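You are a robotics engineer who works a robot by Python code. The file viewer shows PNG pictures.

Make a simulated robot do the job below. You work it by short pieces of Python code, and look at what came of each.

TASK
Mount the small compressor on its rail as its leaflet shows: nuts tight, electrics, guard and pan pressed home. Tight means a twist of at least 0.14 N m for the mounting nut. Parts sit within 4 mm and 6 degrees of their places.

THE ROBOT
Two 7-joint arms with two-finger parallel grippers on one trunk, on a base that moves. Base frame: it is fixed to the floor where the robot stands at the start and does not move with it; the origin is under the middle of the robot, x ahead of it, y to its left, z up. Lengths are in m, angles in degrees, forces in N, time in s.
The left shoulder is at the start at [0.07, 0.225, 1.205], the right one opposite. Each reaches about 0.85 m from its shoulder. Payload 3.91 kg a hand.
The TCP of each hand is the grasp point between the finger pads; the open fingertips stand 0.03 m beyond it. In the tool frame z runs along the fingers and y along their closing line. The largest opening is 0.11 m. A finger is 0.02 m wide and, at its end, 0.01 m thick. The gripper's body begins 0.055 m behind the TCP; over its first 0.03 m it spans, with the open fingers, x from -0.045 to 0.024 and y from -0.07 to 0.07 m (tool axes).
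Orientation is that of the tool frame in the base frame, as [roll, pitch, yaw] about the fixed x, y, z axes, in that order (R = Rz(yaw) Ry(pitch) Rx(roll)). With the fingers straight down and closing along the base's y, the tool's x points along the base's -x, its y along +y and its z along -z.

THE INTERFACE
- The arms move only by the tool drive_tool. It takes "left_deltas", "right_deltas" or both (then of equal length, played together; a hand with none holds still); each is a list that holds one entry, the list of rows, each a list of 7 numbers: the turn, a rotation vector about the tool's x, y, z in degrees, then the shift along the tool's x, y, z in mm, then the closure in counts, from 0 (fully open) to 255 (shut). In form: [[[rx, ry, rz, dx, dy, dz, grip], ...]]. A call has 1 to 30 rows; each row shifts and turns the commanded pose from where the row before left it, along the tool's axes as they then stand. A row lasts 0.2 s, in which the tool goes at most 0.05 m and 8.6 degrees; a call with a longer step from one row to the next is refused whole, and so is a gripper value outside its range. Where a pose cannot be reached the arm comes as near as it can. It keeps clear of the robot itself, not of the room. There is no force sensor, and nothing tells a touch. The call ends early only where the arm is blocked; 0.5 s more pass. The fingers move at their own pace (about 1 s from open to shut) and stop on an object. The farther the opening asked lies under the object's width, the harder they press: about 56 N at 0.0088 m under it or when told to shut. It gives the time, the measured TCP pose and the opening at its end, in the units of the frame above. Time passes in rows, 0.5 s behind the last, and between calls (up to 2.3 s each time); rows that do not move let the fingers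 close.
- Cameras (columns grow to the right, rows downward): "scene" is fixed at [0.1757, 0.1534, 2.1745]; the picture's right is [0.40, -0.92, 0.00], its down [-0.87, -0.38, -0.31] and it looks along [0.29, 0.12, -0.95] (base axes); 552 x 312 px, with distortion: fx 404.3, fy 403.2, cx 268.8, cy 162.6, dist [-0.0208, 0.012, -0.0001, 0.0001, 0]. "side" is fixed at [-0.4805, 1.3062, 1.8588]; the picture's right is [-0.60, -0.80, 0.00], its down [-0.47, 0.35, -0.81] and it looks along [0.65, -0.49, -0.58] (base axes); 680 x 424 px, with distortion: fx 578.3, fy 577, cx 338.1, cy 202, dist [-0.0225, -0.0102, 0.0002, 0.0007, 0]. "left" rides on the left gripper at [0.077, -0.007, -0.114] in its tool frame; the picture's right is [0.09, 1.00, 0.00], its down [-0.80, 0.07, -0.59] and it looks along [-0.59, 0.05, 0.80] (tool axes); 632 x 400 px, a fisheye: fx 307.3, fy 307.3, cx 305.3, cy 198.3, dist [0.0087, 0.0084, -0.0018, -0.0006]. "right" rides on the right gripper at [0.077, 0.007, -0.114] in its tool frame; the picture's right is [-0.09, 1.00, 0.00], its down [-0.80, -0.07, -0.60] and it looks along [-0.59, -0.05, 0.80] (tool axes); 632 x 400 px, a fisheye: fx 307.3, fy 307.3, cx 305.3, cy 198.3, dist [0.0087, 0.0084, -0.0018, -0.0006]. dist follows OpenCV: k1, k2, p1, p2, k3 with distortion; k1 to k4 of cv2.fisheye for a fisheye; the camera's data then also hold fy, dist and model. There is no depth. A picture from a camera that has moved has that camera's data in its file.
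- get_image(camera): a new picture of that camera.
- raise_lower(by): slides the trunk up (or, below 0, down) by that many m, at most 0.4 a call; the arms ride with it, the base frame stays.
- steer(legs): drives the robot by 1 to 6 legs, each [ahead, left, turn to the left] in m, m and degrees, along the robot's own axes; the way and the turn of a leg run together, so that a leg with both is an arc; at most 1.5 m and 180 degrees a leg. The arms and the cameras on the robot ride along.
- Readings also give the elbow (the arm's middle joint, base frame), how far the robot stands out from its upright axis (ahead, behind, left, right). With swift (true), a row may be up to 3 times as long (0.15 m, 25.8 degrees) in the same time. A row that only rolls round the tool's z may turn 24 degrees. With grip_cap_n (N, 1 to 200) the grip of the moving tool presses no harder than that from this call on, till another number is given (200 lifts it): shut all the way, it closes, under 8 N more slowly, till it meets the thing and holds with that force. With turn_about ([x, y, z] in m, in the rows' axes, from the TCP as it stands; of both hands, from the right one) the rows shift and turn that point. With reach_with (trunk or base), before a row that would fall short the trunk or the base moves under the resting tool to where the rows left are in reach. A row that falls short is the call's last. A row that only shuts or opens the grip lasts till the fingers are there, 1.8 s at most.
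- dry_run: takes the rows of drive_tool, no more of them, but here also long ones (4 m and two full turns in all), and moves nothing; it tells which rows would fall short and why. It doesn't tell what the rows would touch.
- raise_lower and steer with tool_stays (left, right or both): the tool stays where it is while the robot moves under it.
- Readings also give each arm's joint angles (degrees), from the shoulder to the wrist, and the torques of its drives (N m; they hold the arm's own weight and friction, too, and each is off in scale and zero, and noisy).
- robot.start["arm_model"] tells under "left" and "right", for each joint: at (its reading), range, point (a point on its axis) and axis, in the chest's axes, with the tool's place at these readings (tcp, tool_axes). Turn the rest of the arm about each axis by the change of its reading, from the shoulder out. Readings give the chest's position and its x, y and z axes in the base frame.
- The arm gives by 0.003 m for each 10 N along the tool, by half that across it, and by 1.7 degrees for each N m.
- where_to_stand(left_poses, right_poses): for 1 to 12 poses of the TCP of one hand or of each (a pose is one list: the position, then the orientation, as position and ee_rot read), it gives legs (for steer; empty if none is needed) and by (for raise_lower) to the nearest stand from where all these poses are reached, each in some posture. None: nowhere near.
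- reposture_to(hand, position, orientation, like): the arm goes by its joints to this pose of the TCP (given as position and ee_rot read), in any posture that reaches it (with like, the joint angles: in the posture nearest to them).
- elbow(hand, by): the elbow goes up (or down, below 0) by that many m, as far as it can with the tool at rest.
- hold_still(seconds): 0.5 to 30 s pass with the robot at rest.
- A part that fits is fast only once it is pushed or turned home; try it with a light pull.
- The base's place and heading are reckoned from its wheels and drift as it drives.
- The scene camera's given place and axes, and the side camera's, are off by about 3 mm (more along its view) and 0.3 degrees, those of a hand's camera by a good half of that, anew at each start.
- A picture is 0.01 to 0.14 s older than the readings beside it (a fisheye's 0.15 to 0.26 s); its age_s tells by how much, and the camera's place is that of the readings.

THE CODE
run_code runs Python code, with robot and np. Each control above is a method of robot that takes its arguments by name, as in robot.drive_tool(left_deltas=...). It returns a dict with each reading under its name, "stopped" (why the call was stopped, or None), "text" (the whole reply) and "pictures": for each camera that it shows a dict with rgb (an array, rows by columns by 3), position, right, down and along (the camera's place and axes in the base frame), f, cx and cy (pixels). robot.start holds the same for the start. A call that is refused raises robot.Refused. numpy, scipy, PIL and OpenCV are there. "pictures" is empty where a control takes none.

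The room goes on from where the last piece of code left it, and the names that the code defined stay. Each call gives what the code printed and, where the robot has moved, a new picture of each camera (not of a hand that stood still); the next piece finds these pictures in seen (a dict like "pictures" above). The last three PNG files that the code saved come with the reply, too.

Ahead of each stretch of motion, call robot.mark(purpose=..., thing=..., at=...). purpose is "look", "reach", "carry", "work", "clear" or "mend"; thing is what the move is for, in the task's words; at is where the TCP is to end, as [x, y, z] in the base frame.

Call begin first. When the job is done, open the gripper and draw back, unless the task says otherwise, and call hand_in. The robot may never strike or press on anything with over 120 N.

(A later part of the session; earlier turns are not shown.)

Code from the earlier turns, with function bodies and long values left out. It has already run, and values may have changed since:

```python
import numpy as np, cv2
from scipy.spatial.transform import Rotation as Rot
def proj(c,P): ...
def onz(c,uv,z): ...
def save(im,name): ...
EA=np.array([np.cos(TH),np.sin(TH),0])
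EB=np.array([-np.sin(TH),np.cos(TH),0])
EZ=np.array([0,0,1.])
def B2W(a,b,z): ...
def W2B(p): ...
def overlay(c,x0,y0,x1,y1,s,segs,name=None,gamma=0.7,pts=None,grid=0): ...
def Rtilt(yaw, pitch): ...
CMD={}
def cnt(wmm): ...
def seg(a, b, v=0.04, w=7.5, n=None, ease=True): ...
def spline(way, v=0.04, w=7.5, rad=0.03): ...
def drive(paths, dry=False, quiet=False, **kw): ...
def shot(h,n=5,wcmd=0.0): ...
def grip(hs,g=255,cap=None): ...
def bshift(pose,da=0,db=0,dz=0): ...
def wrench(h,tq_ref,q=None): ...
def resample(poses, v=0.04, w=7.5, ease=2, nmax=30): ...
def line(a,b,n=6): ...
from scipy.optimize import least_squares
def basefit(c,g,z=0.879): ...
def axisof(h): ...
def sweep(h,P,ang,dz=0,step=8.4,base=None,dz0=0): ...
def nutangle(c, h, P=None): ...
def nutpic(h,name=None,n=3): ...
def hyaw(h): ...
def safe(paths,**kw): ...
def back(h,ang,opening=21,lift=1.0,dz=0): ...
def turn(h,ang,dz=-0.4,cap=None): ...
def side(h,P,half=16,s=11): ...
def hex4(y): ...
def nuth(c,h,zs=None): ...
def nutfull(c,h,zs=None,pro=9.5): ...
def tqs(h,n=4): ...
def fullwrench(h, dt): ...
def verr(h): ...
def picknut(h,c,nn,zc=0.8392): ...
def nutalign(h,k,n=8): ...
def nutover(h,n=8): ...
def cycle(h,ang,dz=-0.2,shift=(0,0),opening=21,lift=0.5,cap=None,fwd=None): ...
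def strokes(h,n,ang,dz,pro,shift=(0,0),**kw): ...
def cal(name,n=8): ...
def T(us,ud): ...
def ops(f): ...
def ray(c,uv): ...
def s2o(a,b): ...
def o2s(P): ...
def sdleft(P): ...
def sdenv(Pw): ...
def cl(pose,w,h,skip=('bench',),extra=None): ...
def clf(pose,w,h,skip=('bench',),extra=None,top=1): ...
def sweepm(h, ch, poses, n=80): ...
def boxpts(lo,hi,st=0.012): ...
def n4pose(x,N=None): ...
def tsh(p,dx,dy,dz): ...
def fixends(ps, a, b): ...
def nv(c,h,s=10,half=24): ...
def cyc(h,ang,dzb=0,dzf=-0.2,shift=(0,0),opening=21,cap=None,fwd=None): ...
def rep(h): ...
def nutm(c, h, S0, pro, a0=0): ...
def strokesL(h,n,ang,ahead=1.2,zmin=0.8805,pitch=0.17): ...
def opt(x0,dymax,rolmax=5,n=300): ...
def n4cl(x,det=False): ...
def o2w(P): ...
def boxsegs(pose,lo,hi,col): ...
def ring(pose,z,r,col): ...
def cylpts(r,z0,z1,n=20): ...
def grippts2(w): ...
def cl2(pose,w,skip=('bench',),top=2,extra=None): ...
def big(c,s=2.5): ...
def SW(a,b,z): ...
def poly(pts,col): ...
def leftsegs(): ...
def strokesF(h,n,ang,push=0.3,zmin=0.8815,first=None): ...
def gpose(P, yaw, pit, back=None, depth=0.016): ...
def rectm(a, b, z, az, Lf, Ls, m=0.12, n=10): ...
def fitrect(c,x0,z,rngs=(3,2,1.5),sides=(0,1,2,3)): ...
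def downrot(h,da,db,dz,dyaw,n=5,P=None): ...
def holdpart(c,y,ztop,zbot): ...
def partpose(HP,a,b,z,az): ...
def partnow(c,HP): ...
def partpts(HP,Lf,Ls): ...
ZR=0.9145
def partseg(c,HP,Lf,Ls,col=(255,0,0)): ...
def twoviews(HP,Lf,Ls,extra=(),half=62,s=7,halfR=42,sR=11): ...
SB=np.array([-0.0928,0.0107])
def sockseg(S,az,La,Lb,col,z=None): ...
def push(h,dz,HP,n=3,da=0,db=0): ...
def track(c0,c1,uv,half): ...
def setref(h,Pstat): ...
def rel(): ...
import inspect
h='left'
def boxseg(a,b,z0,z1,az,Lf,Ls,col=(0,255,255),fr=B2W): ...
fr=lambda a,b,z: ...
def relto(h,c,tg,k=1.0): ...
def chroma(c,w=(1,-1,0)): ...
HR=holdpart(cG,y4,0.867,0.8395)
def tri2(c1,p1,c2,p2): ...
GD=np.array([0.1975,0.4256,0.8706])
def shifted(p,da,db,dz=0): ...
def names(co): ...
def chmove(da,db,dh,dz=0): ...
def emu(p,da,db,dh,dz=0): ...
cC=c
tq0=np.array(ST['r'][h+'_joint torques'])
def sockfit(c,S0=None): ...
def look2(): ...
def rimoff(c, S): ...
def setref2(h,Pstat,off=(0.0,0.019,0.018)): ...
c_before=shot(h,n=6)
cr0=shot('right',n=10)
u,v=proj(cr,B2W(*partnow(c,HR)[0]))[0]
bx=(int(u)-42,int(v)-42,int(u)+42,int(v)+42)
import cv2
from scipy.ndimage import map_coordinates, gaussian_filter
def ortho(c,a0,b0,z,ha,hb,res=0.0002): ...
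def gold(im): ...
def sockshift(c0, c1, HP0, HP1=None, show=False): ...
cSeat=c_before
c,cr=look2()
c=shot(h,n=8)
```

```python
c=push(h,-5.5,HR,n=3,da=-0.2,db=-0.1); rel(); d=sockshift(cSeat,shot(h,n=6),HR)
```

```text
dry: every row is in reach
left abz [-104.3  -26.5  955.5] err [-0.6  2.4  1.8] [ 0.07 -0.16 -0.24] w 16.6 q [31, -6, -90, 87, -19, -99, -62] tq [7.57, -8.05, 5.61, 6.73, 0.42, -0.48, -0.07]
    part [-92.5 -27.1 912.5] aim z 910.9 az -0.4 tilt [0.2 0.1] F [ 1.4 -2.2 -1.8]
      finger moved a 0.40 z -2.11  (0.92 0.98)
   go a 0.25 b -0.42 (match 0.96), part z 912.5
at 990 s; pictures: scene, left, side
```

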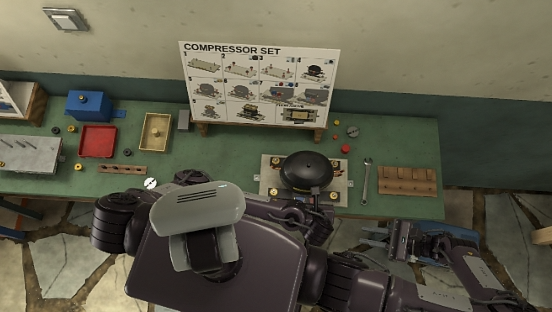

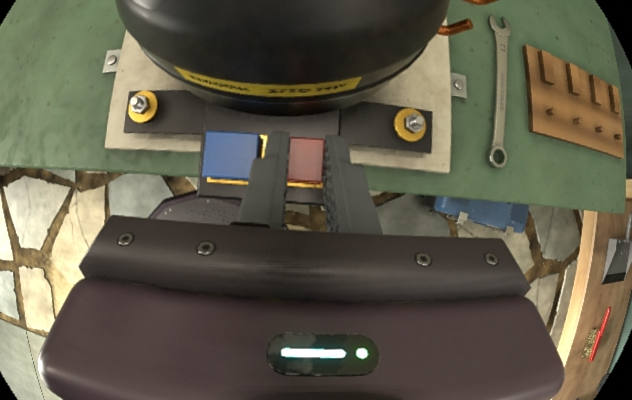

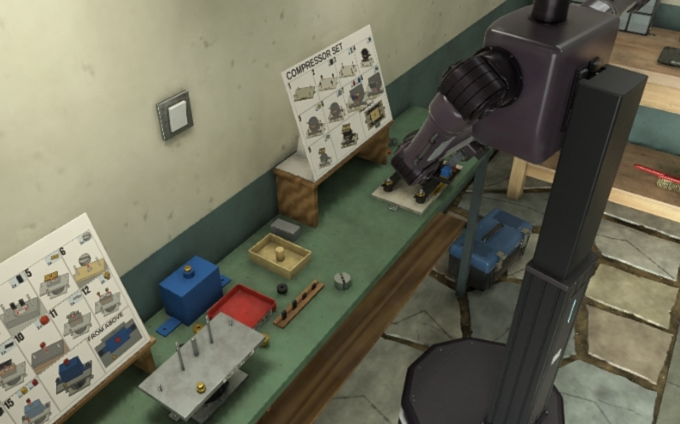

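```python
c=push(h,-5,HR,n=3); x=rel()
assert partnow(c,HR)[0][2]<0.9115
c=push(h,-11,HR,n=4); rel(); d=sockshift(cSeat,shot(h,n=6),HR)
```

```text
dry: every row is in reach
left abz [-104.3  -26.4  952.6] err [-0.6  2.5  3.9] [ 0.01  0.04 -0.16] w 16.6 q [32, -6, -90, 86, -19, -99, -61] tq [4.92, -5.27, 2.67, 5.6, 0.32, 0.13, 0.15]
    part [-93.2 -26.8 910. ] aim z 905.9 az -0.4 tilt [0. 0.] F [-1.8  0.7 -8.2]
      finger moved a 0.87 z -5.93  (0.85 0.96)
dry: every row is in reach
left abz [-104.8  -26.4  952.3] err [-1.1  2.5 14.6] [-0.11  0.34 -0.4 ] w 16.6 q [32, -6, -90, 85, -19, -99, -61] tq [-1.78, -0.71, -2.5, -1.51, -0.21, 3.17, 0.15]
    part [-93.1 -26.9 909.9] aim z 894.9 az -0.3 tilt [-0.4  0.3] F [ -2.7 -10.2 -38.7]
      finger moved a 0.33 z -6.15  (0.83 0.95)
   go a 0.21 b -0.22 (match 0.98), part z 909.9
at 992 s; pictures: scene, side
```

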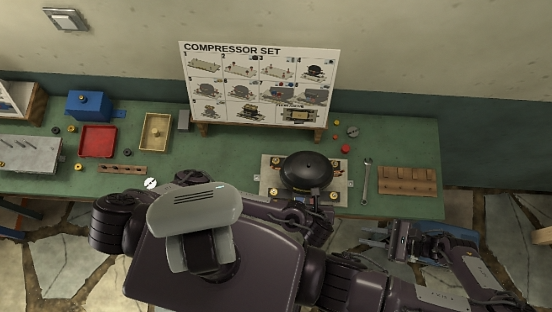

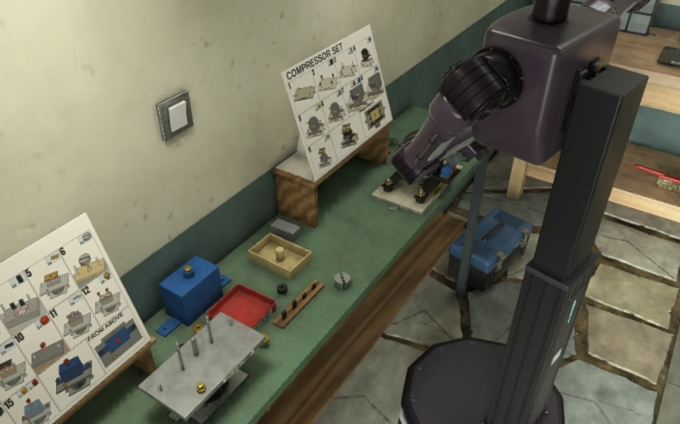

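```python
c=shot(h,n=12); cr=shot('right',n=16)
u,v=proj(cr,B2W(-0.0935,-0.027,0.915))[0]; bx=(int(u)-26,int(v)-30,int(u)+26,int(v)+22); save(np.hstack([overlay(cr0,*bx,17,[],gamma=0.7),overlay(cr,*bx,17,[],gamma=0.7)]),'b.png')
u,v=proj(c,B2W(*partnow(c,HR)[0]))[0]; bx=(int(u)-30,int(v)-36,int(u)+32,int(v)+30); save(np.hstack([overlay(cSeat,*bx,14,[],gamma=0.7),overlay(c,*bx,14,[],gamma=0.7)]),'a.png')
for cc in (cSeat,c):
    im=cc['rgb'].astype(float); col=im[int(v)-34:int(v)+30,int(u)-4:int(u)+10].mean(1); rg=col[:,0]-col[:,1]; print(np.round(rg[4:16]),np.round(col[46:60,1]))
```

```text
[ 6.  6.  8. 15. 28. 41. 48. 49. 49. 48. 49. 49.] [102. 101. 101. 100.  96.  59.  45.  68. 101. 152. 180. 166.  95.  61.]
[ 6.  6.  8. 14. 26. 40. 48. 50. 49. 47. 47. 48.] [106. 106. 105. 104.  95.  58.  46.  80. 135. 175. 184. 153.  90.  64.]
at 992 s; pictures: b.png, a.png
```

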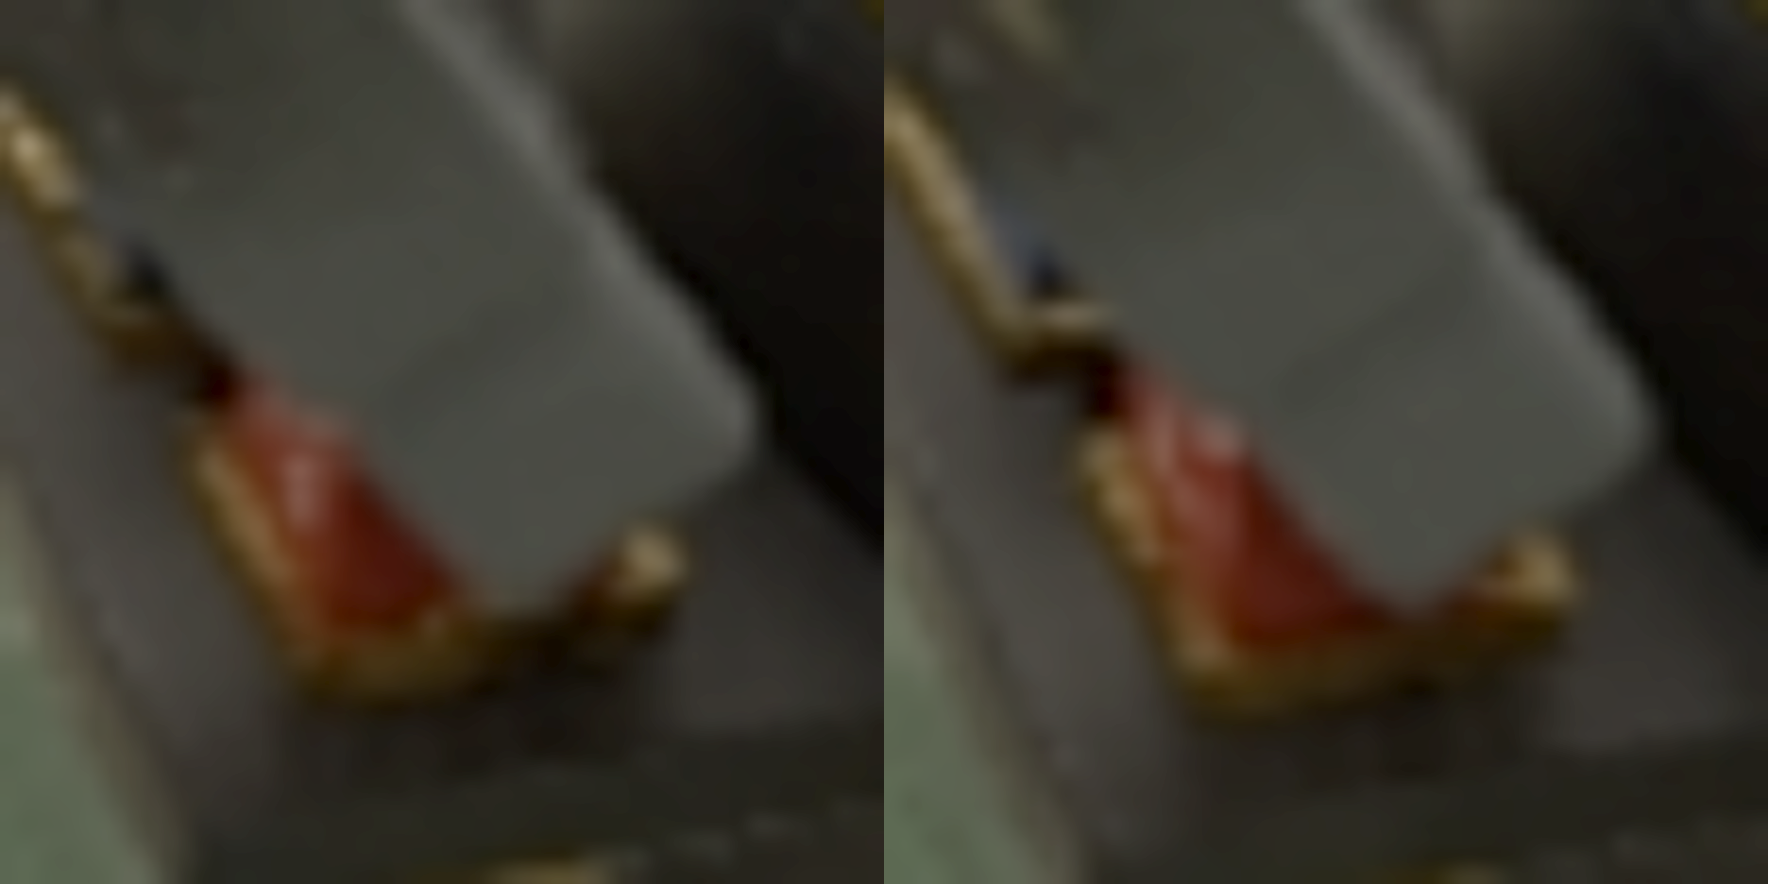

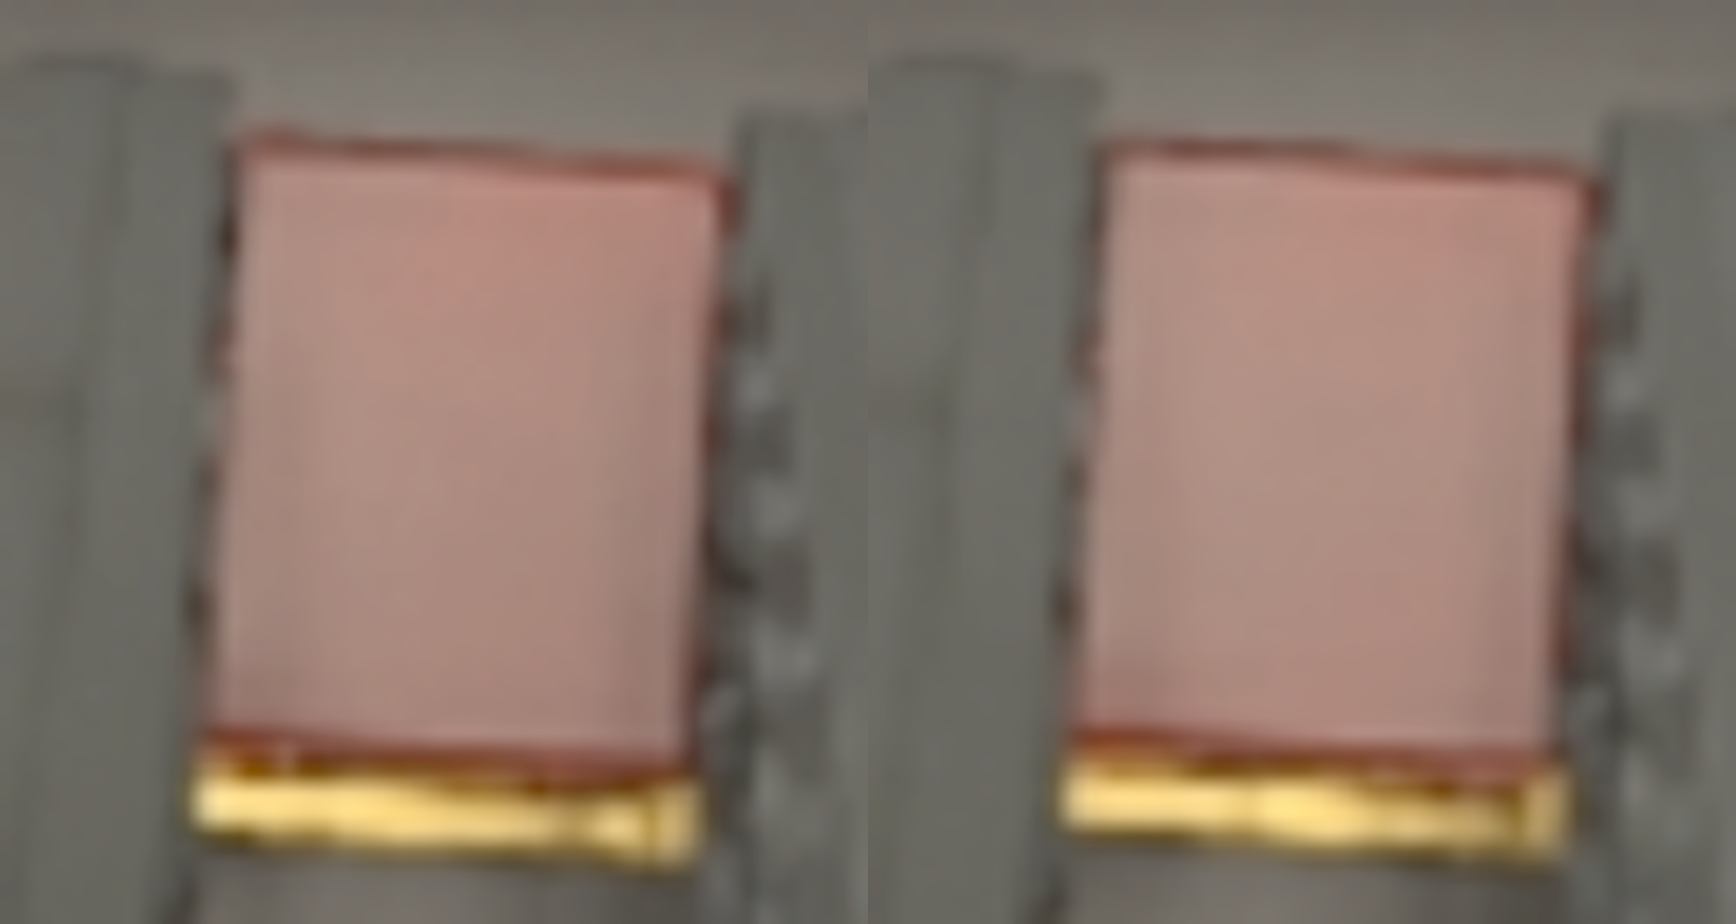

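```python
def camrise(c0,c1,pts,rad=9):
    # true shift of the camera between two pictures, from static points [(a,b,z)]; the turn is taken from the readings
    U0=np.array([proj(c0,B2W(*p))[0] for p in pts]); U1=[]
    for u in U0:
        d,m=track(c0,c1,u,rad); U1.append(u+d)
    U1=np.array(U1); W=np.array([B2W(*p) for p in pts])
    def res(x): return np.r_[(proj(c1,W-(x[0]*EA+x[1]*EB+x[2]*EZ)/1000)-U1).ravel()]
    r=least_squares(res,[0,0,0]); true=W2B(np.array(c1['position']))*1000+r.x-W2B(np.array(c0['position']))*1000
    print('camera shift true',true.round(2),'rms px %.2f'%np.sqrt(np.mean(r.fun**2))); return true
shelfpts=[(-0.107,0.027,0.9145),(-0.082,0.024,0.9382),(-0.080,-0.004,0.9145),(-0.116,0.034,0.9095),(-0.107,-0.039,0.9145)]
camrise(cSeat,c,shelfpts,7)
uN=[(139,104),(412,124)]; nuts=[tuple(W2B(onz(cSeat,u,0.893))) for u in uN]+[tuple(W2B(onz(cSeat,(108,62),0.842))),tuple(W2B(onz(cSeat,(459,85),0.842)))]; print(np.round(nuts,3)); camrise(cSeat,c,nuts,10)
def topscale(c0,c1):
    f=lambda cc:gaussian_filter(np.clip((cc['rgb'][:,:,0].astype(np.float32)-cc['rgb'][:,:,1]-8)/35,0,1),0.6)[125:195,278:335].astype(np.float32)
    g=lambda cc:gaussian_filter(cc['rgb'][:,:,1].astype(np.float32),0.5)
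    out=[]
    for cc in (c0,c1):
        G=g(cc); L=[]
        for u in range(294,318):
            col=G[:,u]; d=np.gradient(col); out_=[]
            for lo,hi,s in((134,146,1),(174,184,-1)):
                i=lo+np.argmax(s*d[lo:hi]); y0_,y1_,y2_=s*d[i-1:i+2]; out_.append(i+0.5*(y0_-y2_)/(y0_-2*y1_+y2_))
            L.append(out_)
        out.append(np.mean(L,0))
    print('far, near edge',np.round(out,2).tolist(),'length ratio %.4f'%((out[1][1]-out[1][0])/(out[0][1]-out[0][0])))
topscale(cSeat,c)
```

```text
camera shift true [-1.59  0.78  1.33] rms px 0.20
[[-0.056  0.087  0.893]
 [-0.06  -0.099  0.893]
 [ 0.001  0.158  0.842]
 [-0.003 -0.169  0.842]]
camera shift true [-1.84  1.17  0.88] rms px 0.20
far, near edge [[138.79, 179.52], [138.92, 179.28]] length ratio 0.9911
at 992 s; pictures: none, as the robot has not moved
```

```python
c=push(h,13.2,HR,n=4); rel()
c_before=shot(h,n=10); cr0=shot('right',n=10)
safe({h:([CMD[h]]*4+[bshift(CMD[h],0,0,4.5*(i+1)/6) for i in range(6)],255)},grip_cap_n=1.0)
c=shot(h,n=10); print(partnow(c,HR),wrench(h,tq0).round(1)); rel(); camrise(c_before,c,shelfpts,7); topscale(c_before,c)
cr=shot('right',n=10); u,v=proj(cr,B2W(-0.0935,-0.027,0.915))[0]; bx=(int(u)-26,int(v)-30,int(u)+26,int(v)+22); save(np.hstack([overlay(cr0,*bx,17,[],gamma=0.7),overlay(cr,*bx,17,[],gamma=0.7)]),'b.png')
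```

```text
dry: every row is in reach
left abz [-104.4  -26.8  952.5] err [-0.7  2.1  1.6] [ 0.16  0.04 -0.08] w 16.6 q [31, -6, -90, 86, -19, -99, -61] tq [6.75, -6.48, 4.78, 6.69, 0.16, -0.34, -0.16]
    part [-93.5 -27.  910.2] aim z 908.1 az -0.5 tilt [-0.1 -0.1] F [ 0.2  0.7 -2.7]
      finger moved a 0.60 z -6.04  (0.84 0.96)
dry: every row is in reach
left abz [-104.1  -26.4  953. ] err [-0.4  2.6 -2.4] [-0.16 -0.06  0.09] w 17.8 q [31, -6, -90, 87, -20, -99, -61] tq [7.33, -7.2, 5.43, 7.67, 0.34, -1.25, -0.1]
(array([-0.09298213, -0.0268653 ,  0.91077381]), np.float64(-0.7222861515643243), array([0.12390459, 0.00637783])) [-0.4  3.6  2.4]
      finger moved a 0.25 z -5.46  (0.84 0.94)
camera shift true [ 0.56  0.55 -0.22] rms px 0.35
far, near edge [[138.95, 179.33], [139.17, 179.46]] length ratio 0.9977
at 997 s; pictures: scene, side, b.png
```

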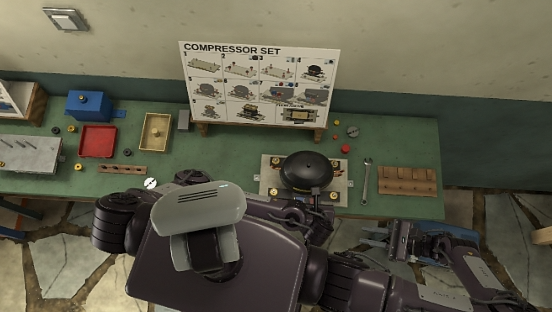

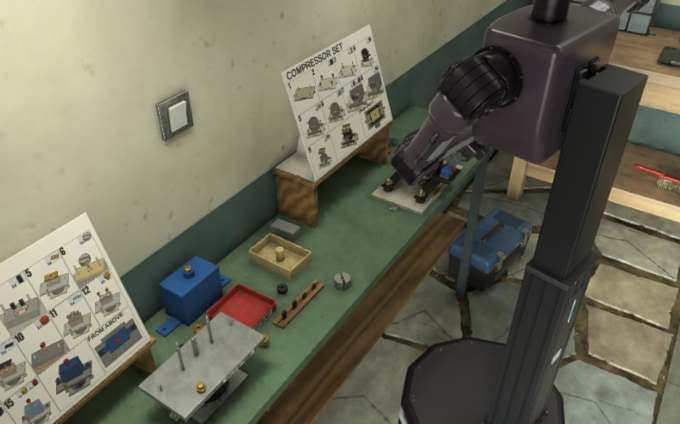

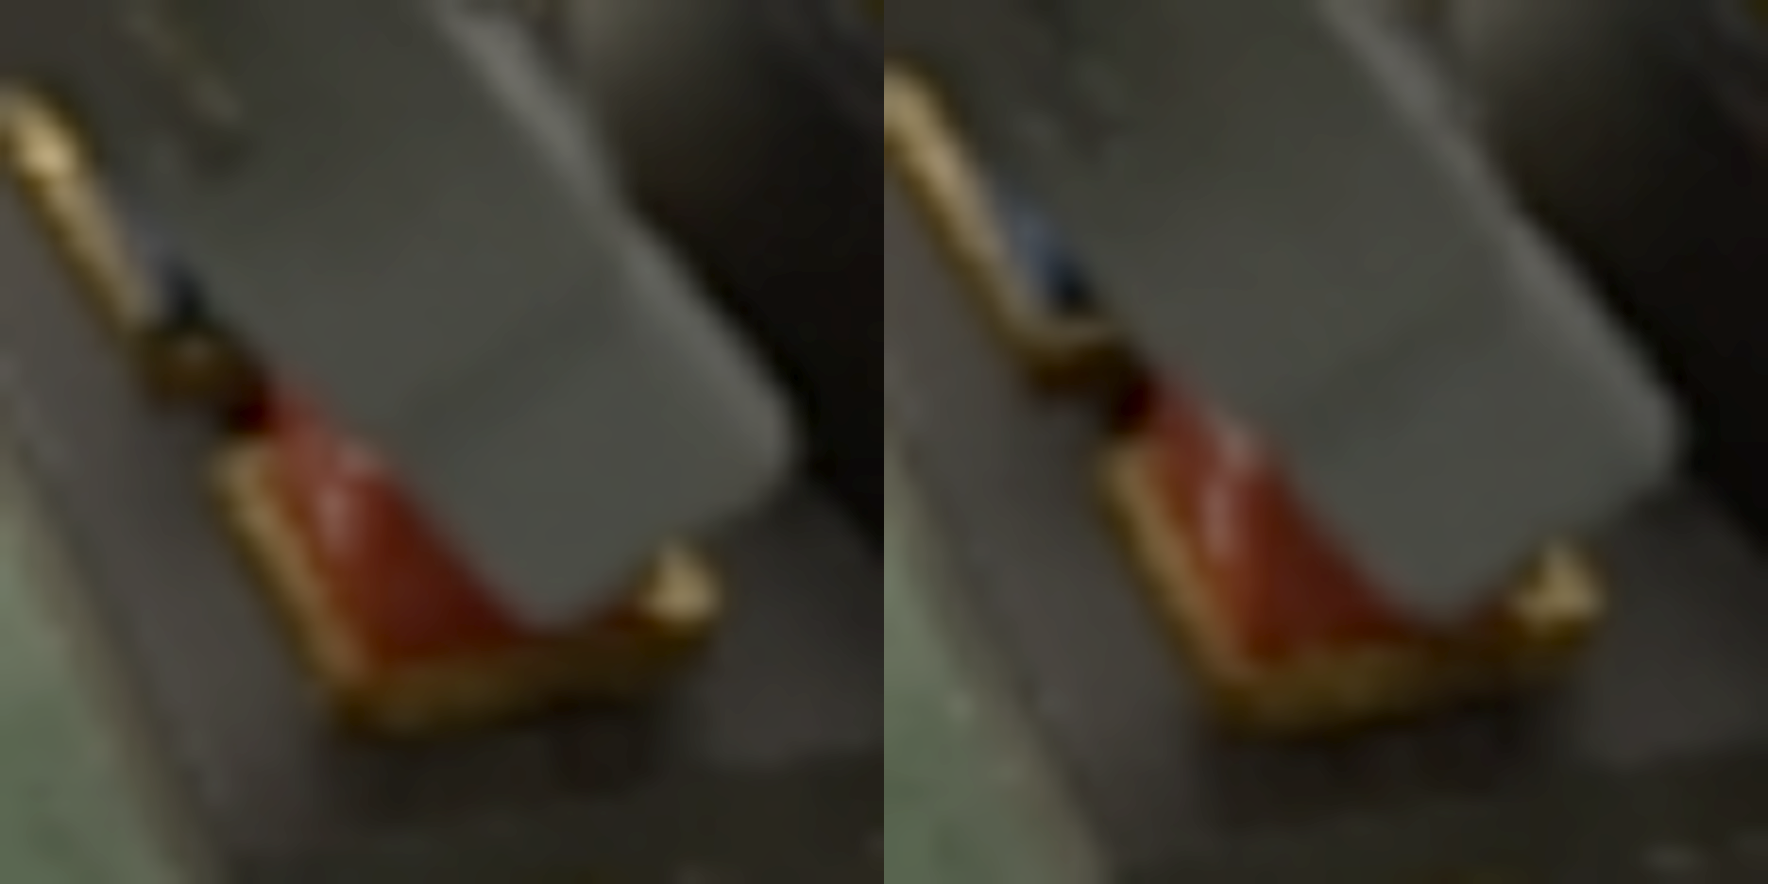

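```python
PG=-30; ghov=gpose([GD[0],GD[1],GD[2]+0.036],91.7,PG,back=0.002,depth=0.018)
W0=CMD[h]; W1=bshift(W0,-6,0,34)
way=[W0,W1,(B2W(-0.09,0.12,1.0),Rtilt(170,-35)),(B2W(0.0,0.40,0.985),Rtilt(112,-32)),bshift(ghov,-90,18,22),bshift(ghov,-12,3,8),ghov]
ps=spline(way,v=0.04,rad=0.022); print(len(ps))
ws=np.clip(22.5+(np.arange(len(ps))-3)*9,22.5,86)
for p,w in zip(ps,ws): print((W2B(p[0])*1000).round(),w,cl2(p,w/1000,top=2))
r=drive({h:(ps+[bshift(ghov,0,0,-18),bshift(ghov,0,0,-36)],cnt(86))},dry=True,quiet=True)
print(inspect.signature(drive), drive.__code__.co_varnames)
```

```text
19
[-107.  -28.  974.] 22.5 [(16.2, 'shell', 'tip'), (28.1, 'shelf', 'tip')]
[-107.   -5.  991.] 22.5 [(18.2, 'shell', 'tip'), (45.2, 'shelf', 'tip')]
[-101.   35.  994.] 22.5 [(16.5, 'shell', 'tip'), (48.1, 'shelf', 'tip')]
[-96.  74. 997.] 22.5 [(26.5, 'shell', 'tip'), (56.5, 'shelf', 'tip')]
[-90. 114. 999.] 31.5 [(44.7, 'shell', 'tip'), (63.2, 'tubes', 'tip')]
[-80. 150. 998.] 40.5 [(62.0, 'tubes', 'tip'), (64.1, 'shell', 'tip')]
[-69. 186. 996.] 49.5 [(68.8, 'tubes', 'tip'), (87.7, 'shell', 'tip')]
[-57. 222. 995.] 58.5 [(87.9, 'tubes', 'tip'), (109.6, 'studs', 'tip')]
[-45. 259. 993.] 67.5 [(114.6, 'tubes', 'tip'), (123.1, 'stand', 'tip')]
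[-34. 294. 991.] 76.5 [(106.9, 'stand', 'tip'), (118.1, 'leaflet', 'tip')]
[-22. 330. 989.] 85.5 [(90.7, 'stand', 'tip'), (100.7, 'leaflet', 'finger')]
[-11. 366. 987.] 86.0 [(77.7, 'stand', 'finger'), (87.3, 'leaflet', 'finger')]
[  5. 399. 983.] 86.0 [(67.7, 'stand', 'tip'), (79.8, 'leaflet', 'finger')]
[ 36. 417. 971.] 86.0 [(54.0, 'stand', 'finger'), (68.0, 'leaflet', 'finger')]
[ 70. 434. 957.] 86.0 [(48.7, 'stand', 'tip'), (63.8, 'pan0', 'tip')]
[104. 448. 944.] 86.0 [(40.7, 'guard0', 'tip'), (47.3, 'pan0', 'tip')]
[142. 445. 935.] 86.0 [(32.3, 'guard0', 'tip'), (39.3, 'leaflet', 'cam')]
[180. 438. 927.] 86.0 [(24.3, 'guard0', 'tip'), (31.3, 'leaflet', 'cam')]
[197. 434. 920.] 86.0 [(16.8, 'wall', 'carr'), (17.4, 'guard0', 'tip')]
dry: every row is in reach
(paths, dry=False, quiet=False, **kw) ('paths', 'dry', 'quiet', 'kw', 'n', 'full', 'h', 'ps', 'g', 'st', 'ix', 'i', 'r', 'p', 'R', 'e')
at 997 s; pictures: scene, side
```

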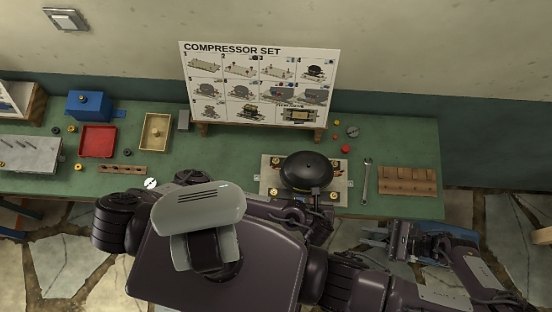

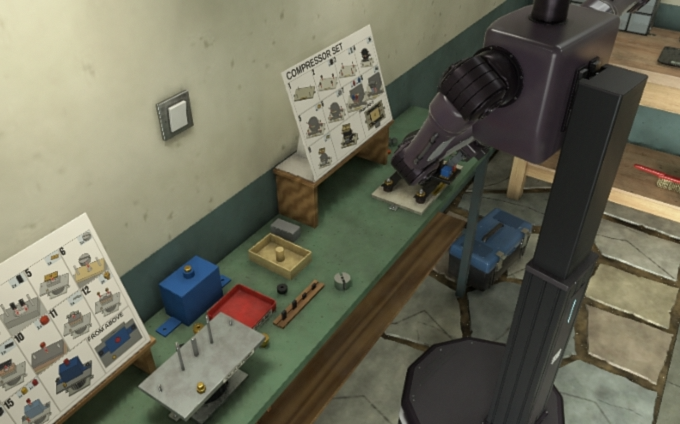

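```python
robot.mark(purpose='clear',thing='red overload',at=bshift(CMD[h],-6,0,34)[0].round(4).tolist())
safe({h:([bshift(CMD[h],0,0,-1.5)],cnt(22.5))},grip_cap_n=200) if False else grip([h],cnt(22.5),cap=200)
W0=CMD[h]; W1=bshift(W0,-6,0,36); gh=bshift(ghov,-10,0,2)
way=[bshift(W0,0,0,8),W1,(B2W(-0.095,0.12,1.0),Rtilt(170,-35)),(B2W(0.0,0.40,0.985),Rtilt(112,-32)),bshift(ghov,-90,18,22),gh]
ps=[way[0]]+spline(way,v=0.04,rad=0.018); ps=ps[:-1]+seg(ps[-2],gh,n=2,ease=False)
ws=np.clip(22.5+(np.arange(len(ps))-4)*9,22.5,86)
print([(W2B(p[0])*1000).round().tolist() for p in ps[:4]],min(cl2(p,w/1000,top=1)[0] for p,w in zip(ps[1:],ws[1:])))
robot.mark(purpose='reach',thing='guard',at=gh[0].round(4).tolist())
safe({h:(ps,[cnt(w) for w in ws])})
c=shot(h,n=8); cGh=c; u,v=proj(c,B2W(*GD))[0]
save(overlay(c,int(u)-110,int(v)-60,int(u)+110,int(v)+60,6,[(s,(0,255,255)) for s in rectm(GD[0],GD[1],GD[2],np.radians(1.7),0.0748,0.0363,0)],gamma=0.8),'a.png')
cr=shot('right',n=12); u,v=proj(cr,B2W(SB[0],-0.008,0.92))[0]; save(overlay(cr,int(u)-50,int(v)-42,int(u)+50,int(v)+50,10,[],gamma=0.7),'b.png')
```

```text
left abz [-105.9  -25.5  954.5] err [-2.2  3.4 -0.9] [ 0.14 -0.16  0.09] w 22.5 q [31, -6, -90, 87, -20, -99, -61] tq [7.06, -8.35, 5.08, 7.36, 0.41, -0.4, -0.07]
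[[-104.0, -29.0, 963.0], [-108.0, -27.0, 983.0], [-107.0, 2.0, 993.0], [-103.0, 41.0, 995.0]] (17.8, 'shell', 'tip')
dry: every row is in reach
left abz [187.3 435.5 922.2] err [0.1 1.6 0.6] [0.02 0.2  0.14] w 85.6 q [78, 59, -119, 72, -33, 31, -144] tq [13.26, 2.81, 6.98, -0.11, 0.6, 0.24, -0.01]
at 1003 s; pictures: scene, left, side, a.png, b.png
```

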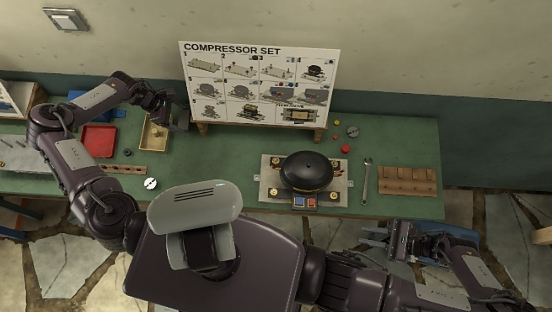

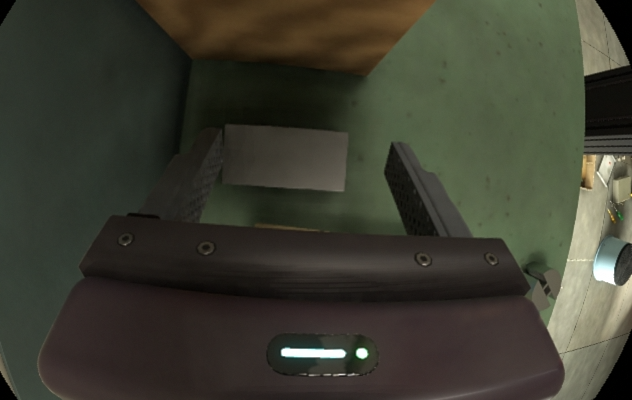

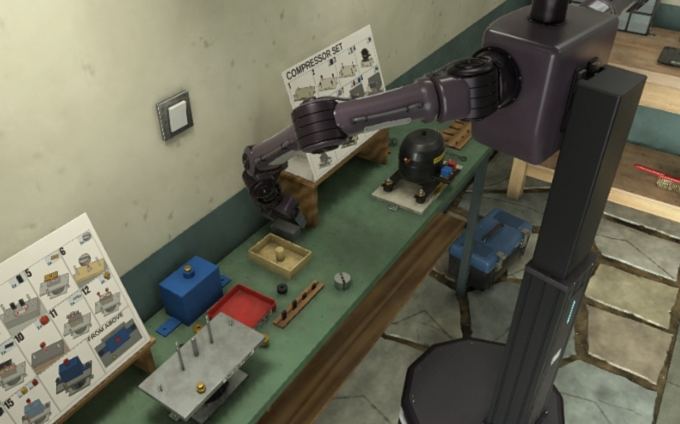

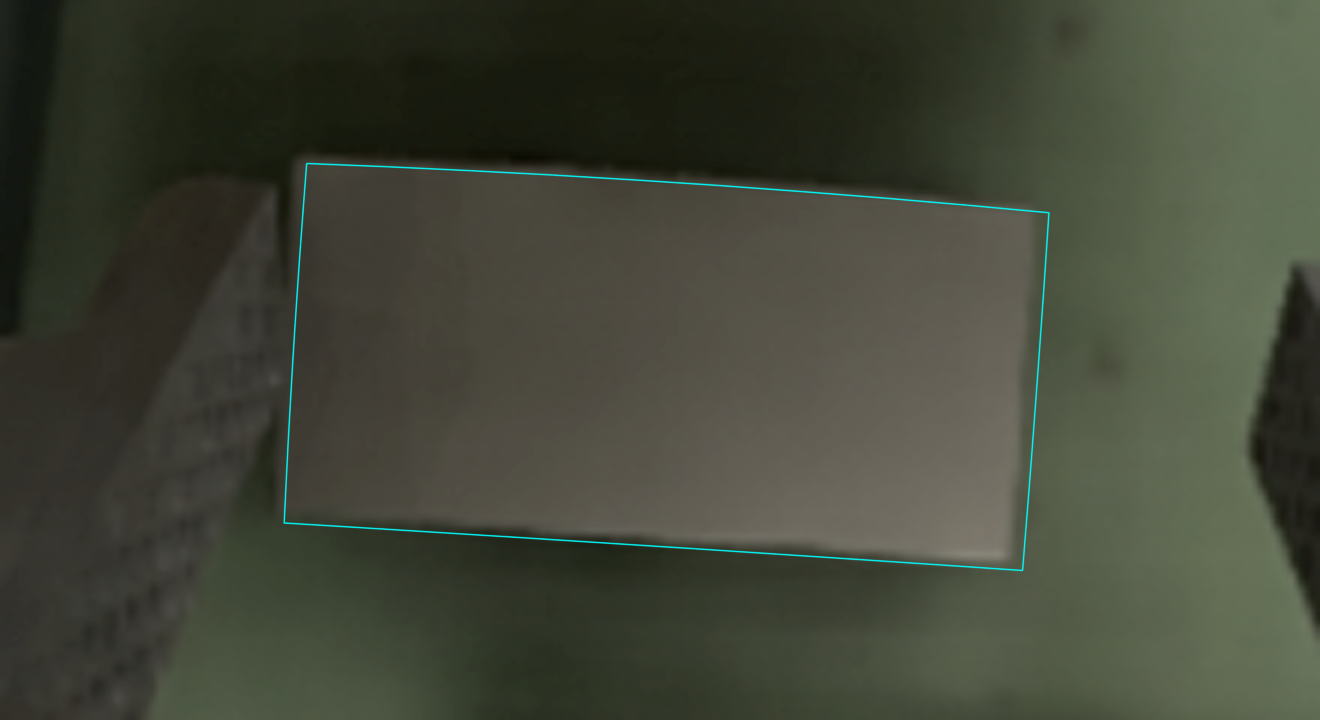

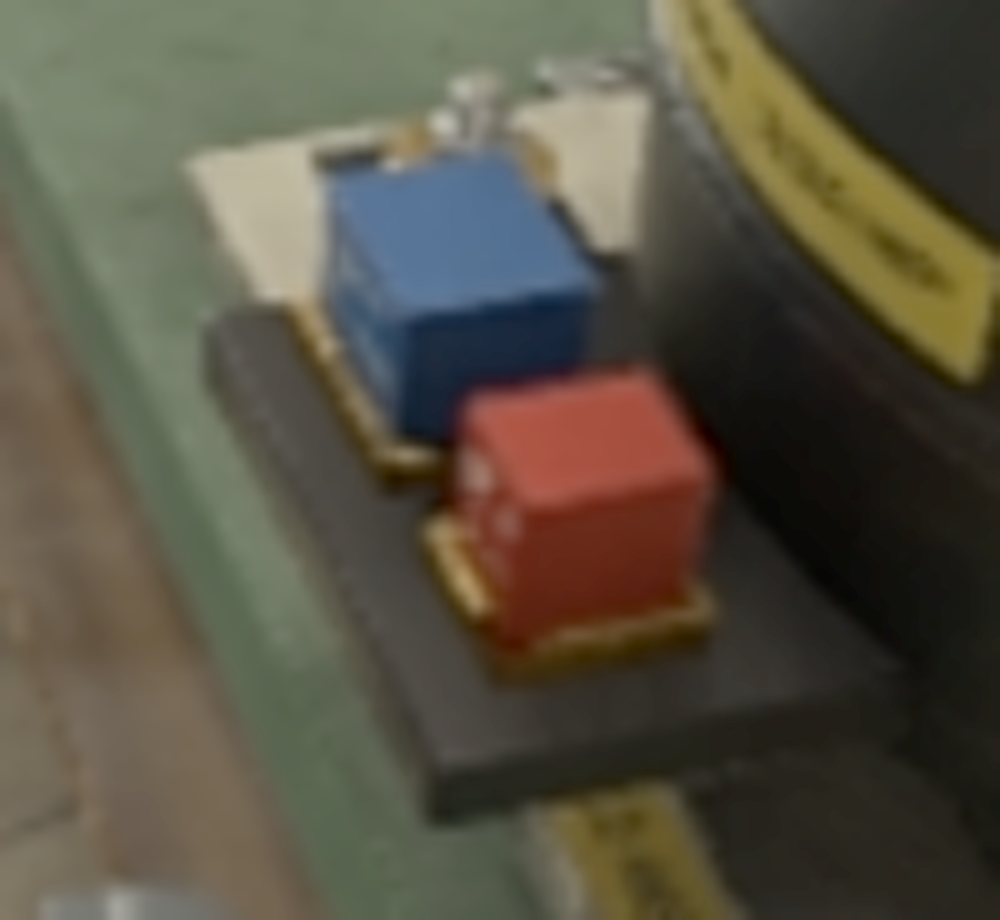

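```python
yg=fitrect(chroma(c,(1.5,-2.2,1.0)),[0.1988,0.425,1.7,0.0748,0.0363],GD[2]); yg2=fitrect(c,[0.1988,0.425,1.7,0.0748,0.0363],GD[2])
for uv in((190,62),(184,110),(181,140)): print('wall foot',(W2B(onz(c,uv,0.8395))*1000).round(1))
u,v=proj(cC,B2W(*GD))[0]; print(u,v); save(overlay(cC,int(u)-150,0,int(u)+60,130,8,[],gamma=0.8),'a.png')
cs=cal('scene'); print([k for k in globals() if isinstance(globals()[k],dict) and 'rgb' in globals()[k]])
import os; print(sorted(os.listdir('.')))
```

```text
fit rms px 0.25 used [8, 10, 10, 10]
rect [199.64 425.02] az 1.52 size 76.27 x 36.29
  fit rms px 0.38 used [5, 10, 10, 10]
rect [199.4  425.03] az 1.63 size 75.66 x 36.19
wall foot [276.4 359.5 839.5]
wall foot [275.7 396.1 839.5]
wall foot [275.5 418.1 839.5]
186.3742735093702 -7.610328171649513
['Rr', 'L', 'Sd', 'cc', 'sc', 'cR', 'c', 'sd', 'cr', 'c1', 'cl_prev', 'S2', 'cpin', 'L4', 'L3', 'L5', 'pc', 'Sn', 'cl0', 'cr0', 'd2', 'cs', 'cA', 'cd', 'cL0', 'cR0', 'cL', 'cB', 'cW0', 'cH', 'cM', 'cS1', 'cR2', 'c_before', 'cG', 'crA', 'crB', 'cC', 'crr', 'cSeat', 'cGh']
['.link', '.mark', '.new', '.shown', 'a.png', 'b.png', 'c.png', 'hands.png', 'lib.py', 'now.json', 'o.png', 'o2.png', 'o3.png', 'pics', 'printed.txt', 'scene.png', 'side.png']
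at 1003 s; pictures: a.png
```

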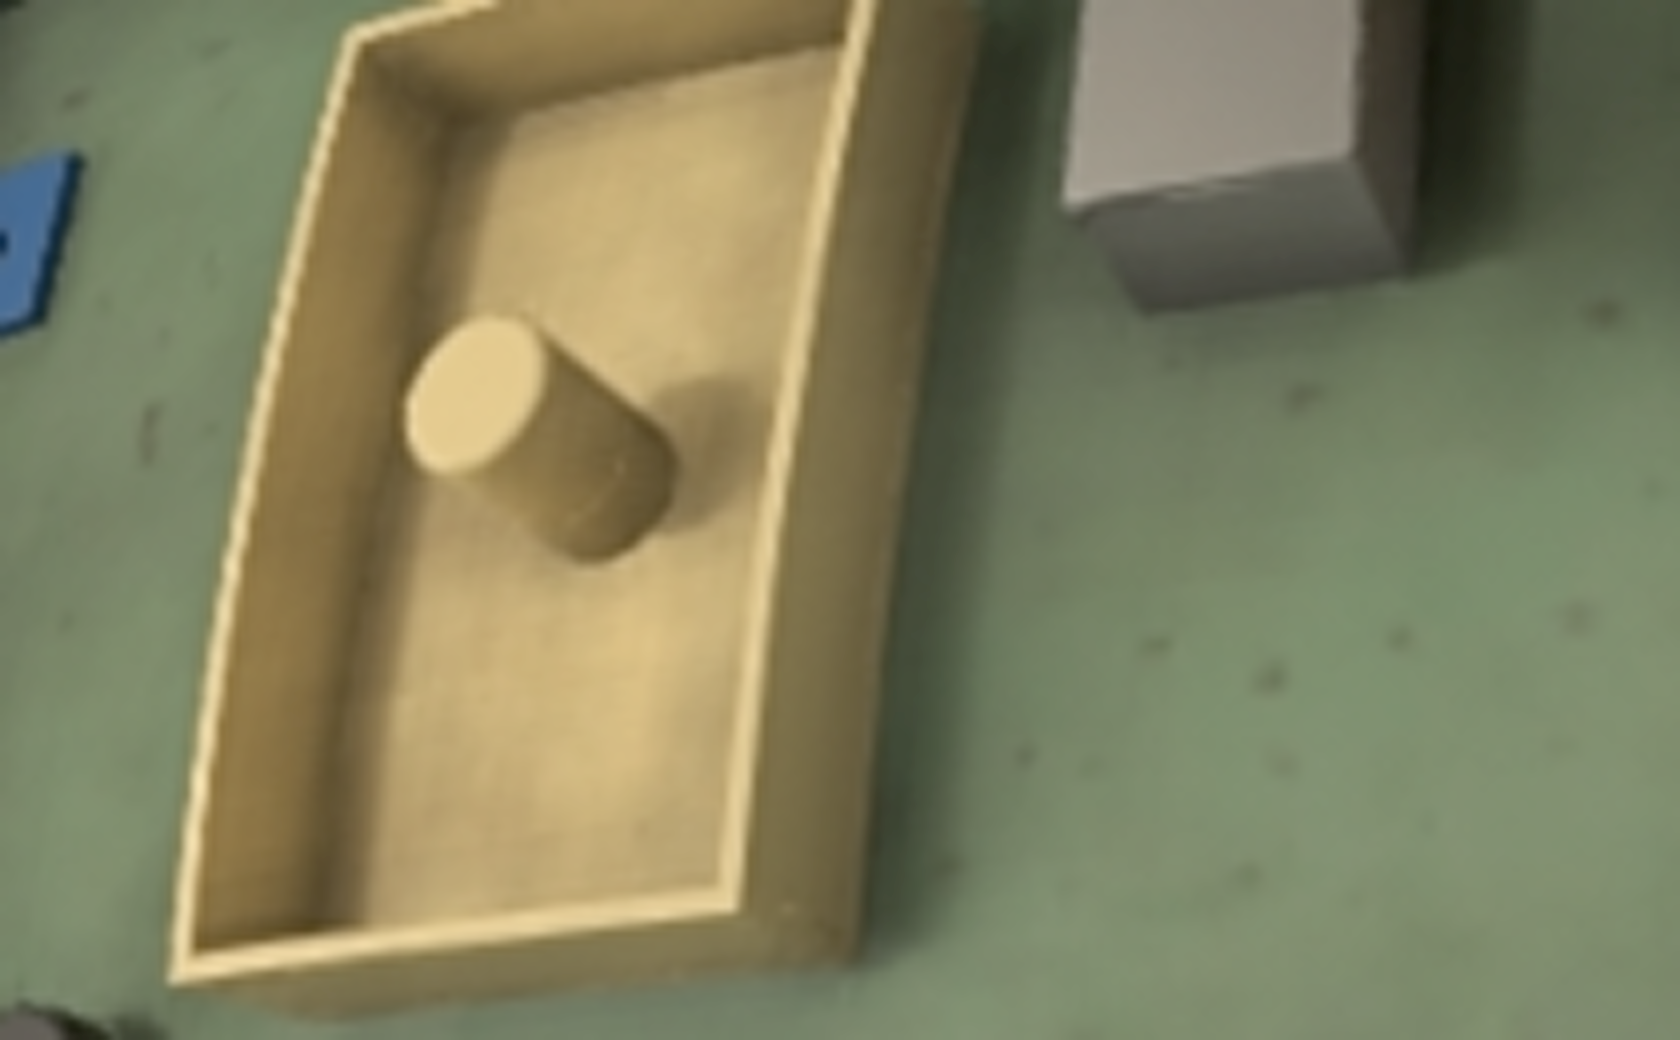

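```python
GD=np.array([0.1991,0.4250,0.8706]); tg=gpose(GD,91.6,PG,back=0.001,depth=0.019); print(cl2(tg,0.086,skip=('bench','guard0'),top=3))
T1=relto(h,c,tg); print((W2B(T1[0])-W2B(CMD[h][0]))*1000)
mid=(T1[0]+EZ*0.027,T1[1]); ps=resample(line(CMD[h],mid,6)+line(mid,T1,6)[1:],v=0.011,ease=1)
robot.mark(purpose='reach',thing='guard',at=tg[0].round(4).tolist())
safe({h:(ps,cnt(86))})
c=shot(h,n=8); y2=fitrect(chroma(c,(1.5,-2.2,1.0)),[0.1991,0.425,1.6,0.0755,0.0363],GD[2]); p,R=c['tool']; tg2=gpose([y2[0],y2[1],GD[2]],90+y2[2],PG,back=0.001,depth=0.019); print('off',(W2B(tg2[0])-W2B(p))*1000,np.degrees(Rot.from_matrix(tg2[1]@R.T).as_rotvec()))
u,v=proj(c,B2W(*GD))[0]
save(overlay(c,int(u)-130,int(v)-60,int(u)+130,int(v)+60,6,[(s,(0,255,255)) for s in rectm(y2[0],y2[1],GD[2],np.radians(y2[2]),y2[3],y2[4],0)],gamma=0.7),'a.png')
```

```text
[(15.1, 'wall', 'carr'), (25.8, 'leaflet', 'cam'), (27.7, 'pan0', 'finger')]
[ 11.60974501  -3.78335687 -39.41057105]
dry: every row is in reach
left abz [198.3 432.4 881.8] err [-0.5  2.2 -0.4] [0.03 0.23 0.25] w 85.6 q [72, 52, -118, 62, -29, 34, -144] tq [13.62, 3.45, 6.11, -0.9, 0.57, 0.25, 0.0]
  fit rms px 0.29 used [10, 10, 10, 10]
rect [198.55 425.64] az 1.78 size 74.77 x 36.35
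off [-0.20881379  0.72494327  0.4005388 ] [0.05677269 0.15619196 0.23547969]
at 1005 s; pictures: scene, left, side, a.png
```

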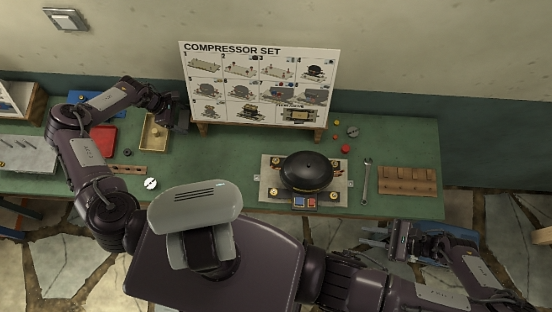

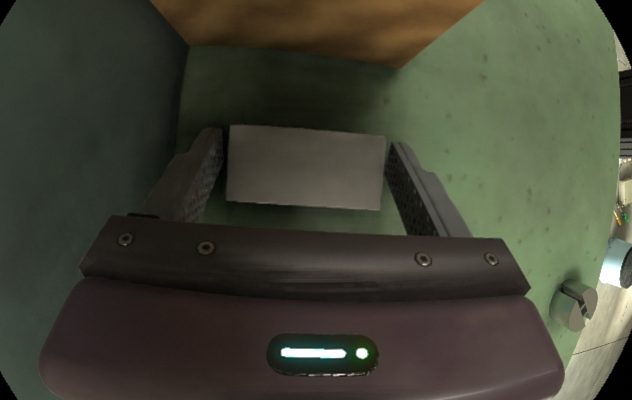

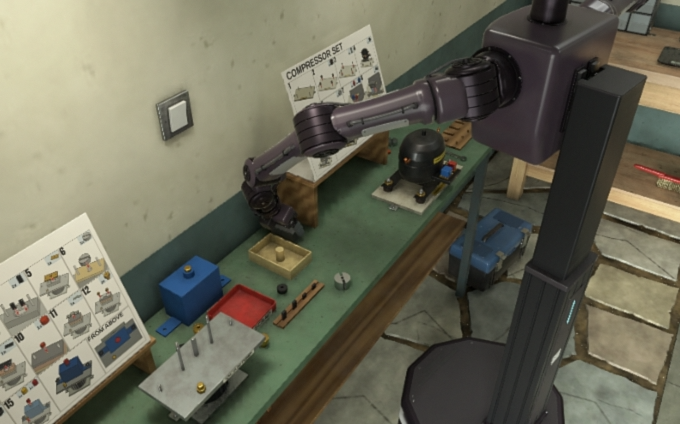

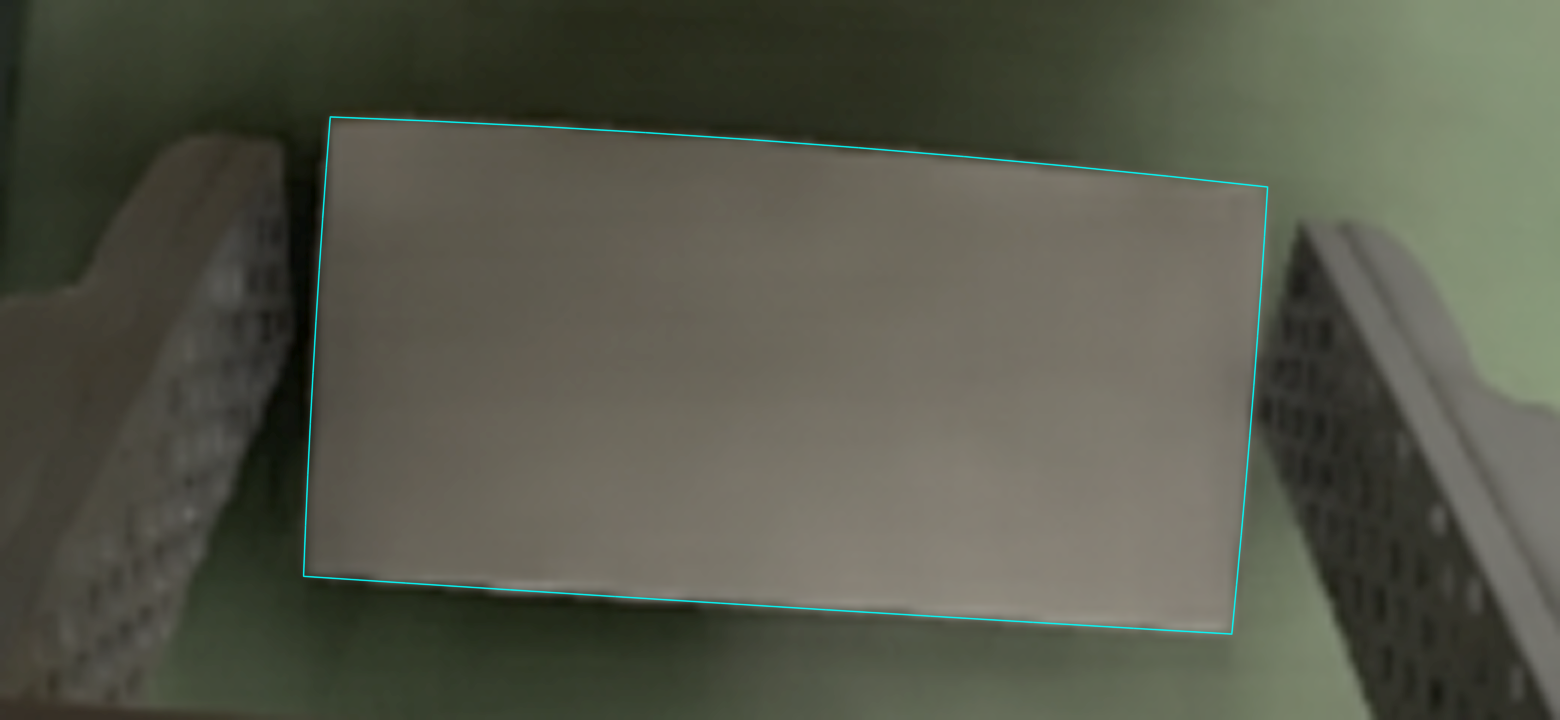

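```python
grip([h],255,cap=35)
c=shot(h,n=8); cGg=c; y4=fitrect(chroma(c,(1.5,-2.2,1.0)),y2,GD[2],sides=(0,1,2,3)); y5=fitrect(c,y2,GD[2]); p,R=c['tool']
hy=(np.degrees(np.arctan2(R[:,1]@EB,R[:,1]@EA))-90)%360; print('hand yaw',hy,'part centre in tool',R.T@(B2W(y4[0],y4[1],GD[2])-p)*1000)
u,v=proj(c,B2W(*GD))[0]
save(overlay(c,int(u)-130,int(v)-60,int(u)+130,int(v)+60,6,[(s,(0,255,255)) for s in rectm(y4[0],y4[1],GD[2],np.radians(y4[2]),y4[3],y4[4],0)],gamma=0.7),'a.png')
```

```text
left abz [200.  430.8 882. ] err [ 1.1  0.7 -0.2] [-0.22  0.13  0.17] w 74.6 q [72, 52, -118, 62, -29, 34, -144] tq [14.24, 2.99, 6.14, -0.92, 0.54, 0.35, -0.02]
  fit rms px 0.42 used [9, 10, 10, 10]
rect [199.19 425.25] az 1.73 size 74.92 x 36.43
  fit rms px 0.38 used [9, 10, 9, 10]
rect [199.23 425.27] az 1.72 size 74.94 x 36.35
hand yaw 91.57731575621949 part centre in tool [-0.99053798  0.18656815 12.65409294]
at 1006 s; pictures: scene, left, side, a.png
```

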